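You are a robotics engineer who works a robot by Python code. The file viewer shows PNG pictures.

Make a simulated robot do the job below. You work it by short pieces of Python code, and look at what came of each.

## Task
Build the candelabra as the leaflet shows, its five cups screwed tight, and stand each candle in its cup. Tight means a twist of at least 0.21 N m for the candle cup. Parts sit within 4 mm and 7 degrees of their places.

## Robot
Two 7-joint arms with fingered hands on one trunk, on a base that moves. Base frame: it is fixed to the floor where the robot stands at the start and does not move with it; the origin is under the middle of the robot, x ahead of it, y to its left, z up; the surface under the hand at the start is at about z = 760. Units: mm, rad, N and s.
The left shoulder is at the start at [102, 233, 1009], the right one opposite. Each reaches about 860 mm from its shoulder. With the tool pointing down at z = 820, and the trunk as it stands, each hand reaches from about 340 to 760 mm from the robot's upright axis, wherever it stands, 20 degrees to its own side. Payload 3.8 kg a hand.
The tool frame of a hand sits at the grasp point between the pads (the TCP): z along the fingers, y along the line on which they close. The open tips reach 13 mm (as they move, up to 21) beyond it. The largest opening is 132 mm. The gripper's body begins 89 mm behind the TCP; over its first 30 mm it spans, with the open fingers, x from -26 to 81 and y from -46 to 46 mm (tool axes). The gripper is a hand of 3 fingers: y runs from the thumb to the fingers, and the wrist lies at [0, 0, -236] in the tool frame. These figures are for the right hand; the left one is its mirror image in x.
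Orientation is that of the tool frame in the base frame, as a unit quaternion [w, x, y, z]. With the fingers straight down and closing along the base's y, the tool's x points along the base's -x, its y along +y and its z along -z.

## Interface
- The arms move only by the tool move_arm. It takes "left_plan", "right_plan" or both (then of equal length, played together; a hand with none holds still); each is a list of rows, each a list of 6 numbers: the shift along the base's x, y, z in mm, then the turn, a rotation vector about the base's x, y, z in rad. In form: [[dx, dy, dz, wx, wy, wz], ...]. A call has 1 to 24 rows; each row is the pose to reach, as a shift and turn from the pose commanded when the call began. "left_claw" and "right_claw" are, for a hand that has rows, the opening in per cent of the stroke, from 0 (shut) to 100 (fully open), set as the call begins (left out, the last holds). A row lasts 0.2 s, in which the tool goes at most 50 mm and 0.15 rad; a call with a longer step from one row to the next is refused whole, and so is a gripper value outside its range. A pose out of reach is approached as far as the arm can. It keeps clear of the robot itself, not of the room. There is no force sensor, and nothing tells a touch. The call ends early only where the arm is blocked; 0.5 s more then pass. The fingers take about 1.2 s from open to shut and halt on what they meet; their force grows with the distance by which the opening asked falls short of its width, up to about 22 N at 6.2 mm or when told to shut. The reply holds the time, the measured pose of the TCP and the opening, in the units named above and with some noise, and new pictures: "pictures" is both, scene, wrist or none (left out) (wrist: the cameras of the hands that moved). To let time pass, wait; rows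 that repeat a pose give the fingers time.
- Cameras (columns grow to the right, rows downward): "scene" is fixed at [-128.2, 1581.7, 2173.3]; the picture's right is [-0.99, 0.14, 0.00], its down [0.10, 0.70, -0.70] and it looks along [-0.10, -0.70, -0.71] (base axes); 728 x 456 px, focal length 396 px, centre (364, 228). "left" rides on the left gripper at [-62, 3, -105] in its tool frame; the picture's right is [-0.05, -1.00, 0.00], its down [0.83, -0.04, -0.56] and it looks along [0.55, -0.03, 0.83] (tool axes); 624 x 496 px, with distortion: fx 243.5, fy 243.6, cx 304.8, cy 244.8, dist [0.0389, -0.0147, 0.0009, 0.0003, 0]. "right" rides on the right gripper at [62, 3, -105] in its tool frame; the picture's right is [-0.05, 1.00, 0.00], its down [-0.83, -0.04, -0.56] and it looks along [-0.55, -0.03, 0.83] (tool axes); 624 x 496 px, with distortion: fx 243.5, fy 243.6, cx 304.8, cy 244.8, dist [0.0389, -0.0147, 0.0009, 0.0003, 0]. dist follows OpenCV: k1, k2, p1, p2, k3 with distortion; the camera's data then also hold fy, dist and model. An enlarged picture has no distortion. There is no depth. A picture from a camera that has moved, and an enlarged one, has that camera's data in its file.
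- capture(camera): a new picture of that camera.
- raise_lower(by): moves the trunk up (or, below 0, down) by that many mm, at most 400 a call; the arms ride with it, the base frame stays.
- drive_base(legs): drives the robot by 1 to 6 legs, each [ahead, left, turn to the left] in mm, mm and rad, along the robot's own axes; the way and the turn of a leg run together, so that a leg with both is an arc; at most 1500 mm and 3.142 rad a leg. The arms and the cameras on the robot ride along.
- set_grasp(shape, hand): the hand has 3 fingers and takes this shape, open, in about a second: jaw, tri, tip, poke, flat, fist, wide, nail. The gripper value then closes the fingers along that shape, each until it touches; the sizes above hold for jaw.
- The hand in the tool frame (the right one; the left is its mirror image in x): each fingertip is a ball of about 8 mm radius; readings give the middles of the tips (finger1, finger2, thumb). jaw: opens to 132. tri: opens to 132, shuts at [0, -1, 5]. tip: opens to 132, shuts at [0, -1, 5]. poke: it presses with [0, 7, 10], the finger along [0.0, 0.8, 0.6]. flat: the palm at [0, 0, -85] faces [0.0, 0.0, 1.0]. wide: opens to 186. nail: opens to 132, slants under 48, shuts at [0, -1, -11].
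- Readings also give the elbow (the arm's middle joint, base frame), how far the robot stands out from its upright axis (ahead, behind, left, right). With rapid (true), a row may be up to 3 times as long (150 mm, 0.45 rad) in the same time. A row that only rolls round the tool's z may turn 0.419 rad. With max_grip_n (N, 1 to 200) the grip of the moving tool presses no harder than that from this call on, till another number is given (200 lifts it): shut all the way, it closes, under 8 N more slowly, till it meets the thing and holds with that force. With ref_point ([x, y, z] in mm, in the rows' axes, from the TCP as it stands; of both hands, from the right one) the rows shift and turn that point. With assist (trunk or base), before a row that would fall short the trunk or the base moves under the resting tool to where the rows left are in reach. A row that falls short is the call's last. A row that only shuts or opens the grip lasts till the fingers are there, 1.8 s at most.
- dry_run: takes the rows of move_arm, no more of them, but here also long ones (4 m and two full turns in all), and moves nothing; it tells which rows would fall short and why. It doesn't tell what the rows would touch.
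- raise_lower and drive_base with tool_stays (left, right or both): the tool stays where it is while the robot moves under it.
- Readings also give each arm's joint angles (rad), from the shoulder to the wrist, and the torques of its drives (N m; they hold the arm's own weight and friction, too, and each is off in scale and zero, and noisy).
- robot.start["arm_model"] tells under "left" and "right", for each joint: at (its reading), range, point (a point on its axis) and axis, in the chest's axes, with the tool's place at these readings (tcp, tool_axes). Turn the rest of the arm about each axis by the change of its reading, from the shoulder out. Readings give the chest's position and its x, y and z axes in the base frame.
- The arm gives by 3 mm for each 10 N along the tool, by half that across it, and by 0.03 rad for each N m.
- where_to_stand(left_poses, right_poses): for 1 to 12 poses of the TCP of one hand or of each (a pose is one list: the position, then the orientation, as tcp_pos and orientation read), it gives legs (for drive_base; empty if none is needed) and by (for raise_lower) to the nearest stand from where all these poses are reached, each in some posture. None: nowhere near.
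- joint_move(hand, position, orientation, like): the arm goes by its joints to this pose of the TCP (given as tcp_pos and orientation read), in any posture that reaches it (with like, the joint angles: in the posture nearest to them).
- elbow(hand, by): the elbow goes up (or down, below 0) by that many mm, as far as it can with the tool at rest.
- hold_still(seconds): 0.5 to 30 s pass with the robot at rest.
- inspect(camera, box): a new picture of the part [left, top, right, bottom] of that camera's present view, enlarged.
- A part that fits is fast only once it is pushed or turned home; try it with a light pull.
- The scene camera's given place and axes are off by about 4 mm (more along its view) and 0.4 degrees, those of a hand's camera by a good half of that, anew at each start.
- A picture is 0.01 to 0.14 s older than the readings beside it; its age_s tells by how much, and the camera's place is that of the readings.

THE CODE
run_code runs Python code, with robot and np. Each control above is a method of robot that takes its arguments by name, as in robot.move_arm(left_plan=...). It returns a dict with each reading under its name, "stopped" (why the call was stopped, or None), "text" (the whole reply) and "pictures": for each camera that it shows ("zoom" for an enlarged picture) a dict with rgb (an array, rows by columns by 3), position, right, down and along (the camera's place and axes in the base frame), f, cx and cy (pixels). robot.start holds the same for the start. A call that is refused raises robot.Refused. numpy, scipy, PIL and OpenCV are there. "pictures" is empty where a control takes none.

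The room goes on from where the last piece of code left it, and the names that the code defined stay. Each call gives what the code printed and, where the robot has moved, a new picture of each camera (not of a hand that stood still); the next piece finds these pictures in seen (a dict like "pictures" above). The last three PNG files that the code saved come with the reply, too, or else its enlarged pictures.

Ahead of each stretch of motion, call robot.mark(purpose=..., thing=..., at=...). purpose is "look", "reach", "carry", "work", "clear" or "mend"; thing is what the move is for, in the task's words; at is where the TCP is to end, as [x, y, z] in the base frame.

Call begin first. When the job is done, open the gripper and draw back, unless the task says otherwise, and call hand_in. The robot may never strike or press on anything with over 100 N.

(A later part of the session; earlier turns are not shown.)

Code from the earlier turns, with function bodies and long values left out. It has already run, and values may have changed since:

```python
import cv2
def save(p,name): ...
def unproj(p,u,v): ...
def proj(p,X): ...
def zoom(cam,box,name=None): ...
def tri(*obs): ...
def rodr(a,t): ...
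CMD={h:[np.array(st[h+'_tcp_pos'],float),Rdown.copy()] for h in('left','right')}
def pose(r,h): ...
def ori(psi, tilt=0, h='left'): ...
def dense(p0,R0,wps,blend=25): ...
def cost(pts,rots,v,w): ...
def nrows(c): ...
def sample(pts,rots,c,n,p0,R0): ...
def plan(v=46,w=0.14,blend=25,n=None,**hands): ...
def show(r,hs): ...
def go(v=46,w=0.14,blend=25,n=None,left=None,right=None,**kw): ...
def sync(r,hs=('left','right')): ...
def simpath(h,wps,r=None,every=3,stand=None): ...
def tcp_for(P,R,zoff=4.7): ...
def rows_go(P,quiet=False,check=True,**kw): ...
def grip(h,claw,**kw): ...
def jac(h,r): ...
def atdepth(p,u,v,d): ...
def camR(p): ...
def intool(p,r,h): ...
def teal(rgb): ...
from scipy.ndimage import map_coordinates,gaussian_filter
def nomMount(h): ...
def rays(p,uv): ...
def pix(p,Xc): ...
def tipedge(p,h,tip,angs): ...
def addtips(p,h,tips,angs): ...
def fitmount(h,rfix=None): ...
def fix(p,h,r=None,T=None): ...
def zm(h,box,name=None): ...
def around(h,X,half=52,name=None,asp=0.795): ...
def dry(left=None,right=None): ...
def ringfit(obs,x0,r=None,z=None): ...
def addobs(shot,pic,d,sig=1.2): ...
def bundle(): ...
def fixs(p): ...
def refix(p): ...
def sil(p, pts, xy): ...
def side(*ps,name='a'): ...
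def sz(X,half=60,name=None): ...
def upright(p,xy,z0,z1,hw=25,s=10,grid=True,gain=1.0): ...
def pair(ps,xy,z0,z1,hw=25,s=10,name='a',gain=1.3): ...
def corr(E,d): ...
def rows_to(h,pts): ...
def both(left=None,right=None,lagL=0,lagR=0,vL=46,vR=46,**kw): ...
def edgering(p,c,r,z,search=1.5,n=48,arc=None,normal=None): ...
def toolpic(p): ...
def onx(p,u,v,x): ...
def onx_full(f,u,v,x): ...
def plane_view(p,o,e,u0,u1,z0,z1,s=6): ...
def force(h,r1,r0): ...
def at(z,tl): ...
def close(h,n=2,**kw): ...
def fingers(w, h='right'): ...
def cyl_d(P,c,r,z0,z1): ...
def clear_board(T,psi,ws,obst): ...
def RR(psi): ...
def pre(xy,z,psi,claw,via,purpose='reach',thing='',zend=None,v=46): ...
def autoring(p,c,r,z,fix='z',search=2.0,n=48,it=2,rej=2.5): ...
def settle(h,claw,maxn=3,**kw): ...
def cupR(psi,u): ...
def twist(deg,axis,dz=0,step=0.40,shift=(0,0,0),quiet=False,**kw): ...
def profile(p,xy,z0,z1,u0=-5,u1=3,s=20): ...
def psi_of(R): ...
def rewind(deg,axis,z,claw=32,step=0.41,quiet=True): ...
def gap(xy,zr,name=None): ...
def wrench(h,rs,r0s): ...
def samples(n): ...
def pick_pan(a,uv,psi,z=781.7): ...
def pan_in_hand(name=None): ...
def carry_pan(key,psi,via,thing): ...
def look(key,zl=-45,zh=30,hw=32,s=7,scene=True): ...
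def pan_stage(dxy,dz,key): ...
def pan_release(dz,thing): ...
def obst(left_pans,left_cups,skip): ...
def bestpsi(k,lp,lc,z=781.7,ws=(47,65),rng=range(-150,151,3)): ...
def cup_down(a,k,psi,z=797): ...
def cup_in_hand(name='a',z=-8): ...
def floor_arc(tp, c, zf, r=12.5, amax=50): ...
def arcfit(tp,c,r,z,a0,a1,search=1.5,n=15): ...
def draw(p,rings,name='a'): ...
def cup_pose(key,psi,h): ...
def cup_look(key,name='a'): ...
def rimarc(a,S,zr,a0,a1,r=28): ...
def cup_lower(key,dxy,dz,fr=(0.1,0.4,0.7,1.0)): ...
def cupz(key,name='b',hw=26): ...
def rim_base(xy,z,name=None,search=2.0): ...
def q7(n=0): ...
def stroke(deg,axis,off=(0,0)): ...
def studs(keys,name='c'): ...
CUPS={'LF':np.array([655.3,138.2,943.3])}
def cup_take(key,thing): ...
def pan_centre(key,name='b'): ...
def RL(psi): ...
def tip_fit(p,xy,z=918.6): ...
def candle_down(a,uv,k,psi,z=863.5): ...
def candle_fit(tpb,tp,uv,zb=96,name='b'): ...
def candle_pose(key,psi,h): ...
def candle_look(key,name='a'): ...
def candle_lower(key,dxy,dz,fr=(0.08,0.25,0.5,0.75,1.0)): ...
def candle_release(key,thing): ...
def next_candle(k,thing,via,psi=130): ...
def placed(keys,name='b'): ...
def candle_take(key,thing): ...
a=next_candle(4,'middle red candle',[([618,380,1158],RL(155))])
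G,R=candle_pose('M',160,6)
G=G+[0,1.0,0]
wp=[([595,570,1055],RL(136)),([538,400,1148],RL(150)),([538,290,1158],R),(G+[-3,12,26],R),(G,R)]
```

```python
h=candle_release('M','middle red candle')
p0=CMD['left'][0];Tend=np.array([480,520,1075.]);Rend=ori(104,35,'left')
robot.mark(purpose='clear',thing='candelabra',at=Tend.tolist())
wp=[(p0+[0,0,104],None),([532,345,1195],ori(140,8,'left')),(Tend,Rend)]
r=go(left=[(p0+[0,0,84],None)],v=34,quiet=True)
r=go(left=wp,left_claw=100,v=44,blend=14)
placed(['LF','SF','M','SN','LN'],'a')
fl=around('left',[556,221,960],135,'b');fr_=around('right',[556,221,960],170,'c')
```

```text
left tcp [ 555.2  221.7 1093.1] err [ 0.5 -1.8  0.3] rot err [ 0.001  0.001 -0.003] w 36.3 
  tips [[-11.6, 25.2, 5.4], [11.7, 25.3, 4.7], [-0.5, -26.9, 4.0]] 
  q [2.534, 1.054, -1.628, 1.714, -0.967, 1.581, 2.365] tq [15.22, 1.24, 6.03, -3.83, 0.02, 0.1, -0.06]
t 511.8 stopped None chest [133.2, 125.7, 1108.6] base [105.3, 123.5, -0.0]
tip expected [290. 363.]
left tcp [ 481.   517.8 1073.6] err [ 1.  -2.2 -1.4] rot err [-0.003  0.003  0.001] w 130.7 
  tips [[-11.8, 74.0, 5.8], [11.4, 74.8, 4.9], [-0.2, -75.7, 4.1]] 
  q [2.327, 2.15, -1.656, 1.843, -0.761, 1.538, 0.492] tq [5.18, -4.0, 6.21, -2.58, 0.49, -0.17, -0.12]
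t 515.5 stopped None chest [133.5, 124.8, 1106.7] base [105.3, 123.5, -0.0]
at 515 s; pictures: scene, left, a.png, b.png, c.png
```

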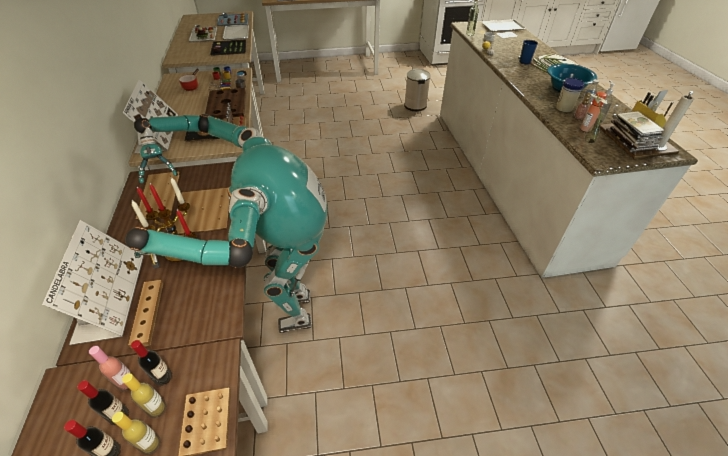

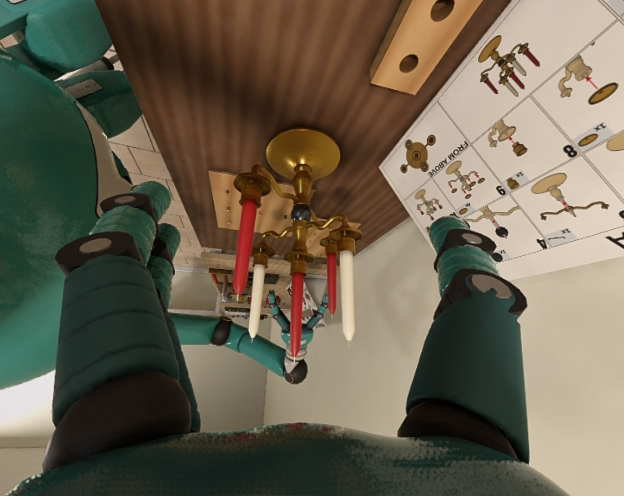

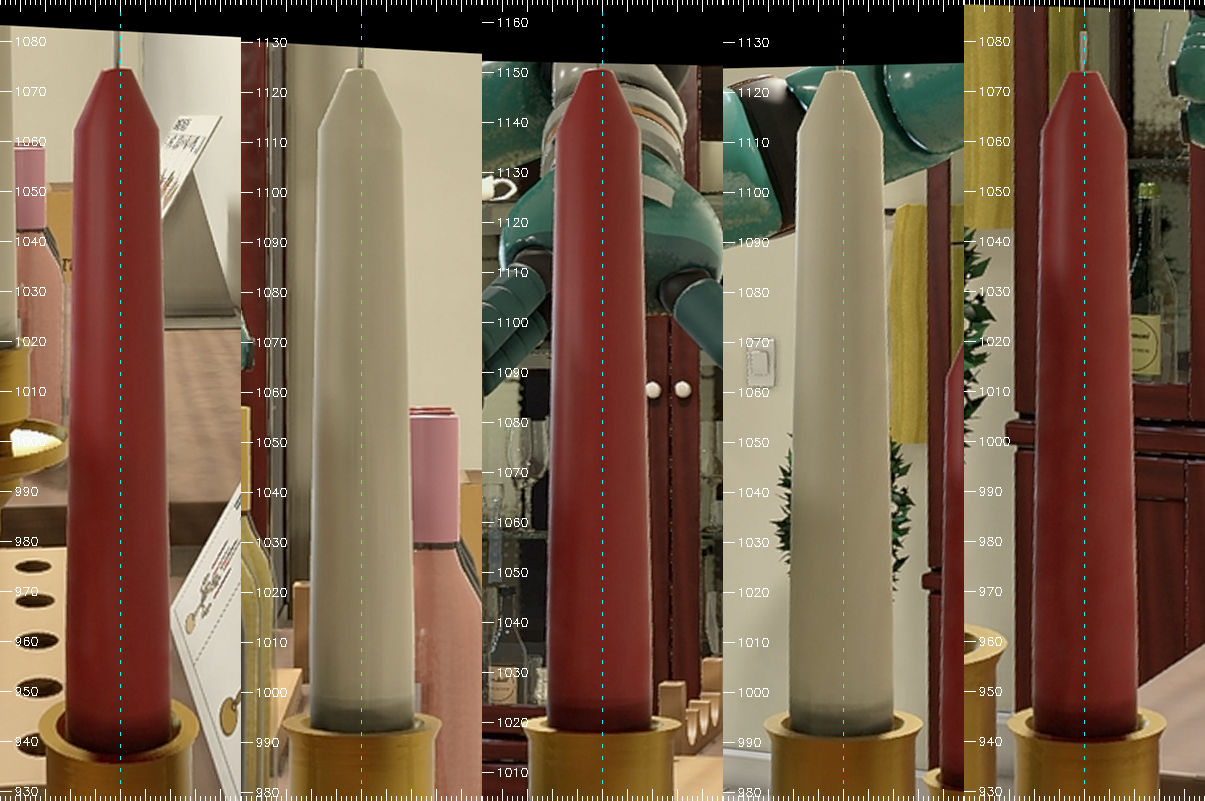

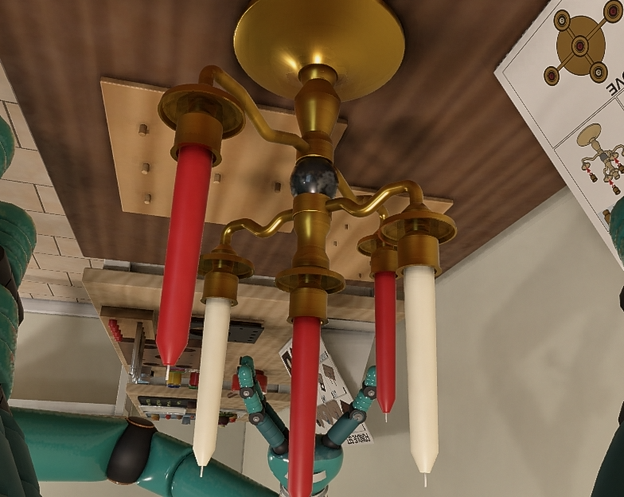

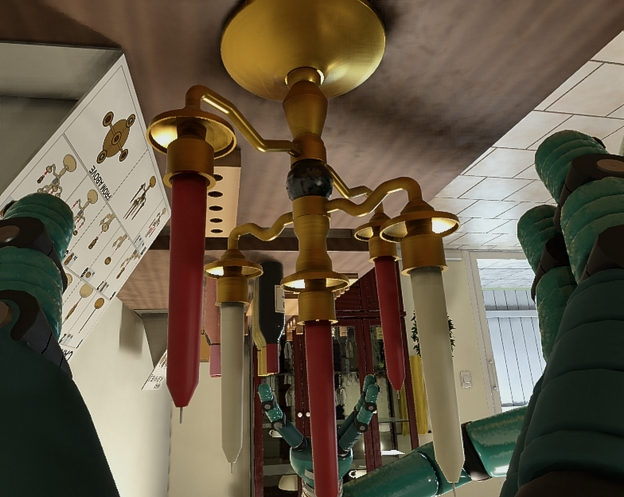

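```python
ims=[];PV={};DIRS={}
for k in ['LF','LN','SF','SN','M']:
    S=CUPS[k];pr=around('right',S,26);pl=around('left',S,26);PV[k]=(pr,pl)
    o=[upright(p,S[:2],S[2]-12,S[2]+10,19,8,gain=1.4) for p in (pr,pl)];ims.append(np.vstack([x[0] for x in o]));DIRS[k]=[x[1] for x in o]
save(np.hstack(ims),'a.png')
def lipfit(k):
    S=CUPS[k];obs=[]
    for p in PV[k]:
        d=p['position'][:2]-S[:2];an=np.degrees(np.arctan2(d[1],d[0]))
        img=gaussian_filter(p['rgb'].astype(float),(1,1,0));best=None
        e=np.array([-d[1],d[0]])/np.linalg.norm(d)
        ts=np.radians(an+np.r_[np.linspace(-120,120,49)])
        for du in np.arange(-3,3.01,0.1):
            for dz in np.arange(-2,2.01,0.1):
                c=S[:2]+e*du;uv=proj(p,np.c_[c[0]+16.05*np.cos(ts),c[1]+16.05*np.sin(ts),np.full(len(ts),S[2]+dz)])
                tg=np.gradient(uv,axis=0);nn=np.c_[tg[:,1],-tg[:,0]];nn/=np.linalg.norm(nn,axis=1)[:,None]
                f=lambda q:np.stack([map_coordinates(img[...,j],[q[:,1],q[:,0]],order=1) for j in range(3)],1)
                s_=np.minimum(np.linalg.norm(f(uv+1.5*nn)-f(uv-1.5*nn),axis=1),30).sum()
                if best is None or s_>best[0]: best=(s_,du,dz)
        X=np.r_[S[:2]+e*best[1],S[2]+best[2]];obs.append((p,*proj(p,X)))
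    return tri(*obs)
RES={k:lipfit(k) for k in PV};print(RES)
ang=lambda a,b:np.degrees(np.arctan2(*(RES[a][0]-RES[b][0])[1::-1]))
print(ang('LF','LN'),ang('SF','SN'),ang('SF','SN')-ang('LF','LN'),np.linalg.norm((RES['LF'][0]-RES['LN'][0])[:2]),np.linalg.norm((RES['SF'][0]-RES['SN'][0])[:2]))
s1=sz([556,221,960],45,'b');s2=fixs(zoom('scene',[30,140,270,380],'c'))
```

```text
{'LF': (array([654.3, 136.8, 943.9]), [0.5, 0.5]), 'LN': (array([456.8, 306.3, 943.6]), [0.4, 0.4]), 'SF': (array([616. , 288.4, 993.9]), [0.3, 0.3]), 'SN': (array([493.9, 156. , 993.5]), [0.1, 0.1]), 'M': (array([ 554.6,  223.2, 1019.7]), [0.1, 0.1])}
-40.63711196447702 47.31758206841089 87.95469403288791 260.2623676215983 180.1059965686873
at 515 s; pictures: a.png, b.png, c.png
```

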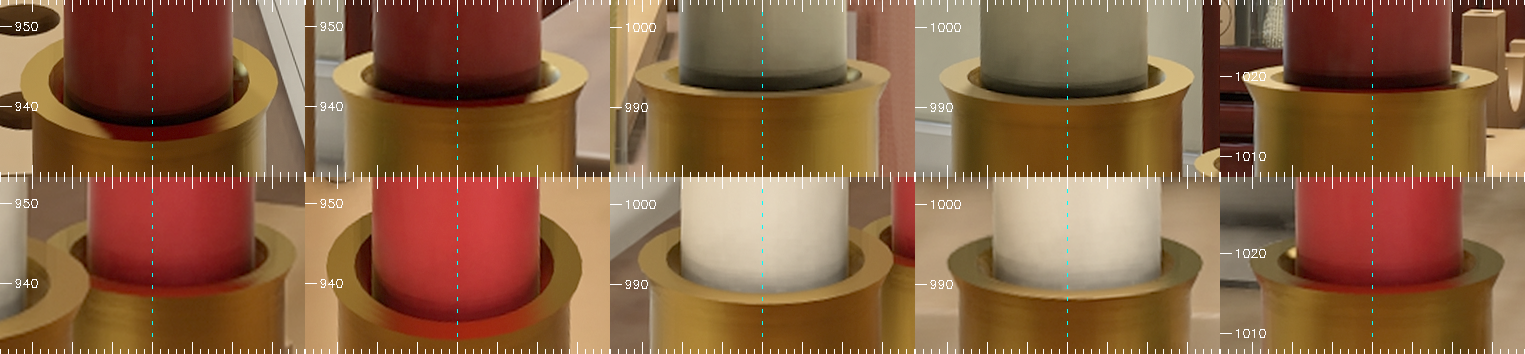

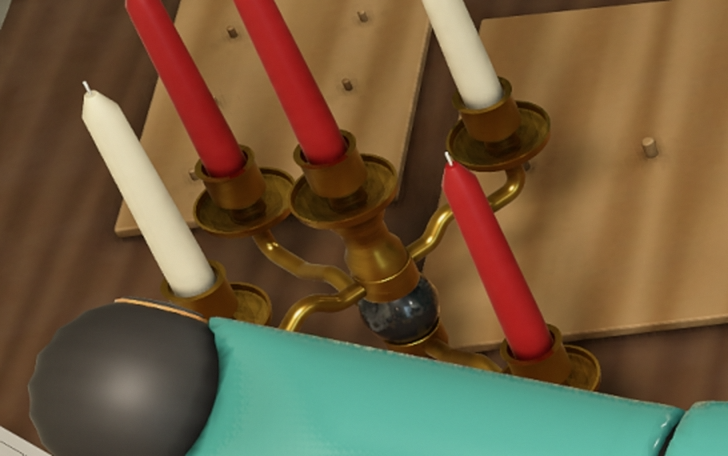

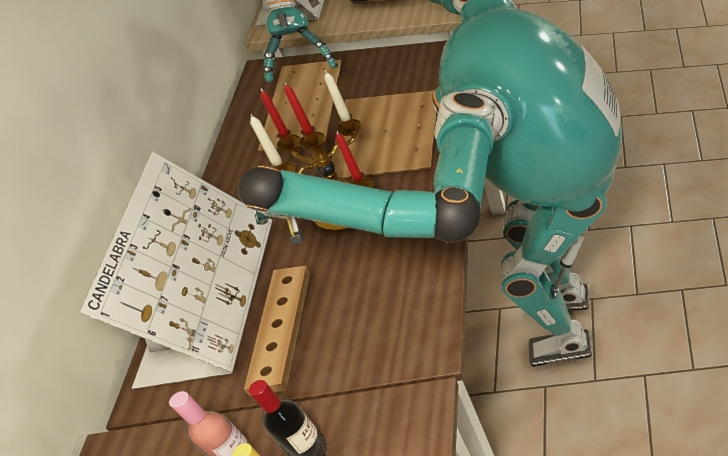

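```python
p=zm('left',[378,115,468,195])
# leaflet plane from the earlier triangulation: leans back about 22 deg, runs along the rack's direction
P0=np.array([716.1,416.1,771.1]);ey=np.array([-0.05,1,0]);ey/=np.linalg.norm(ey);ez=np.array([np.sin(np.radians(22)),0,np.cos(np.radians(22))]);ez-=ey*(ez@ey);ez/=np.linalg.norm(ez);nn=np.cross(ey,ez)
d=unproj(p,312,248);C=p['position']+d*((P0-p['position'])@nn)/(d@nn)
U,V=np.meshgrid(np.linspace(55,-55,660),np.linspace(55,-55,660));X=C+U[...,None]*ey+V[...,None]*ez
uv=proj(p,X.reshape(-1,3)).reshape(660,660,2).astype(np.float32);save(cv2.remap(p['rgb'],uv[...,0],uv[...,1],cv2.INTER_CUBIC),'a.png')
```

```text
at 515 s; pictures: a.png
```

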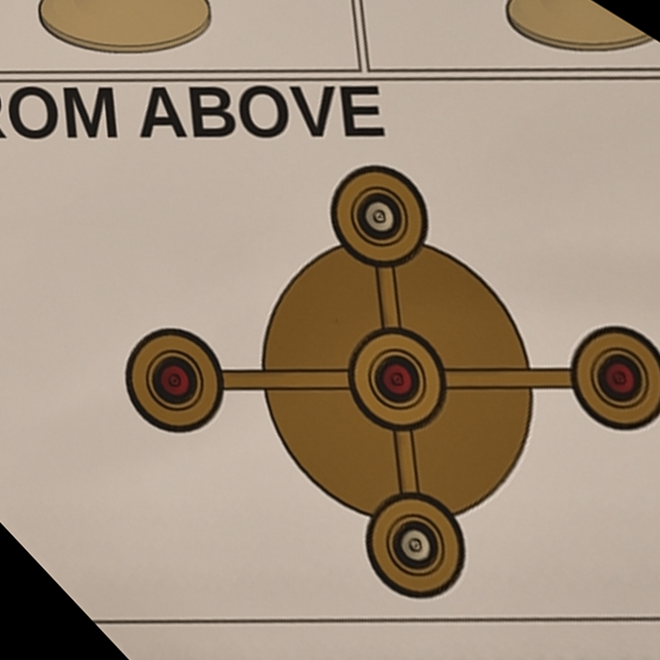

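Request:
hand_in()

```text
Handed in.
```

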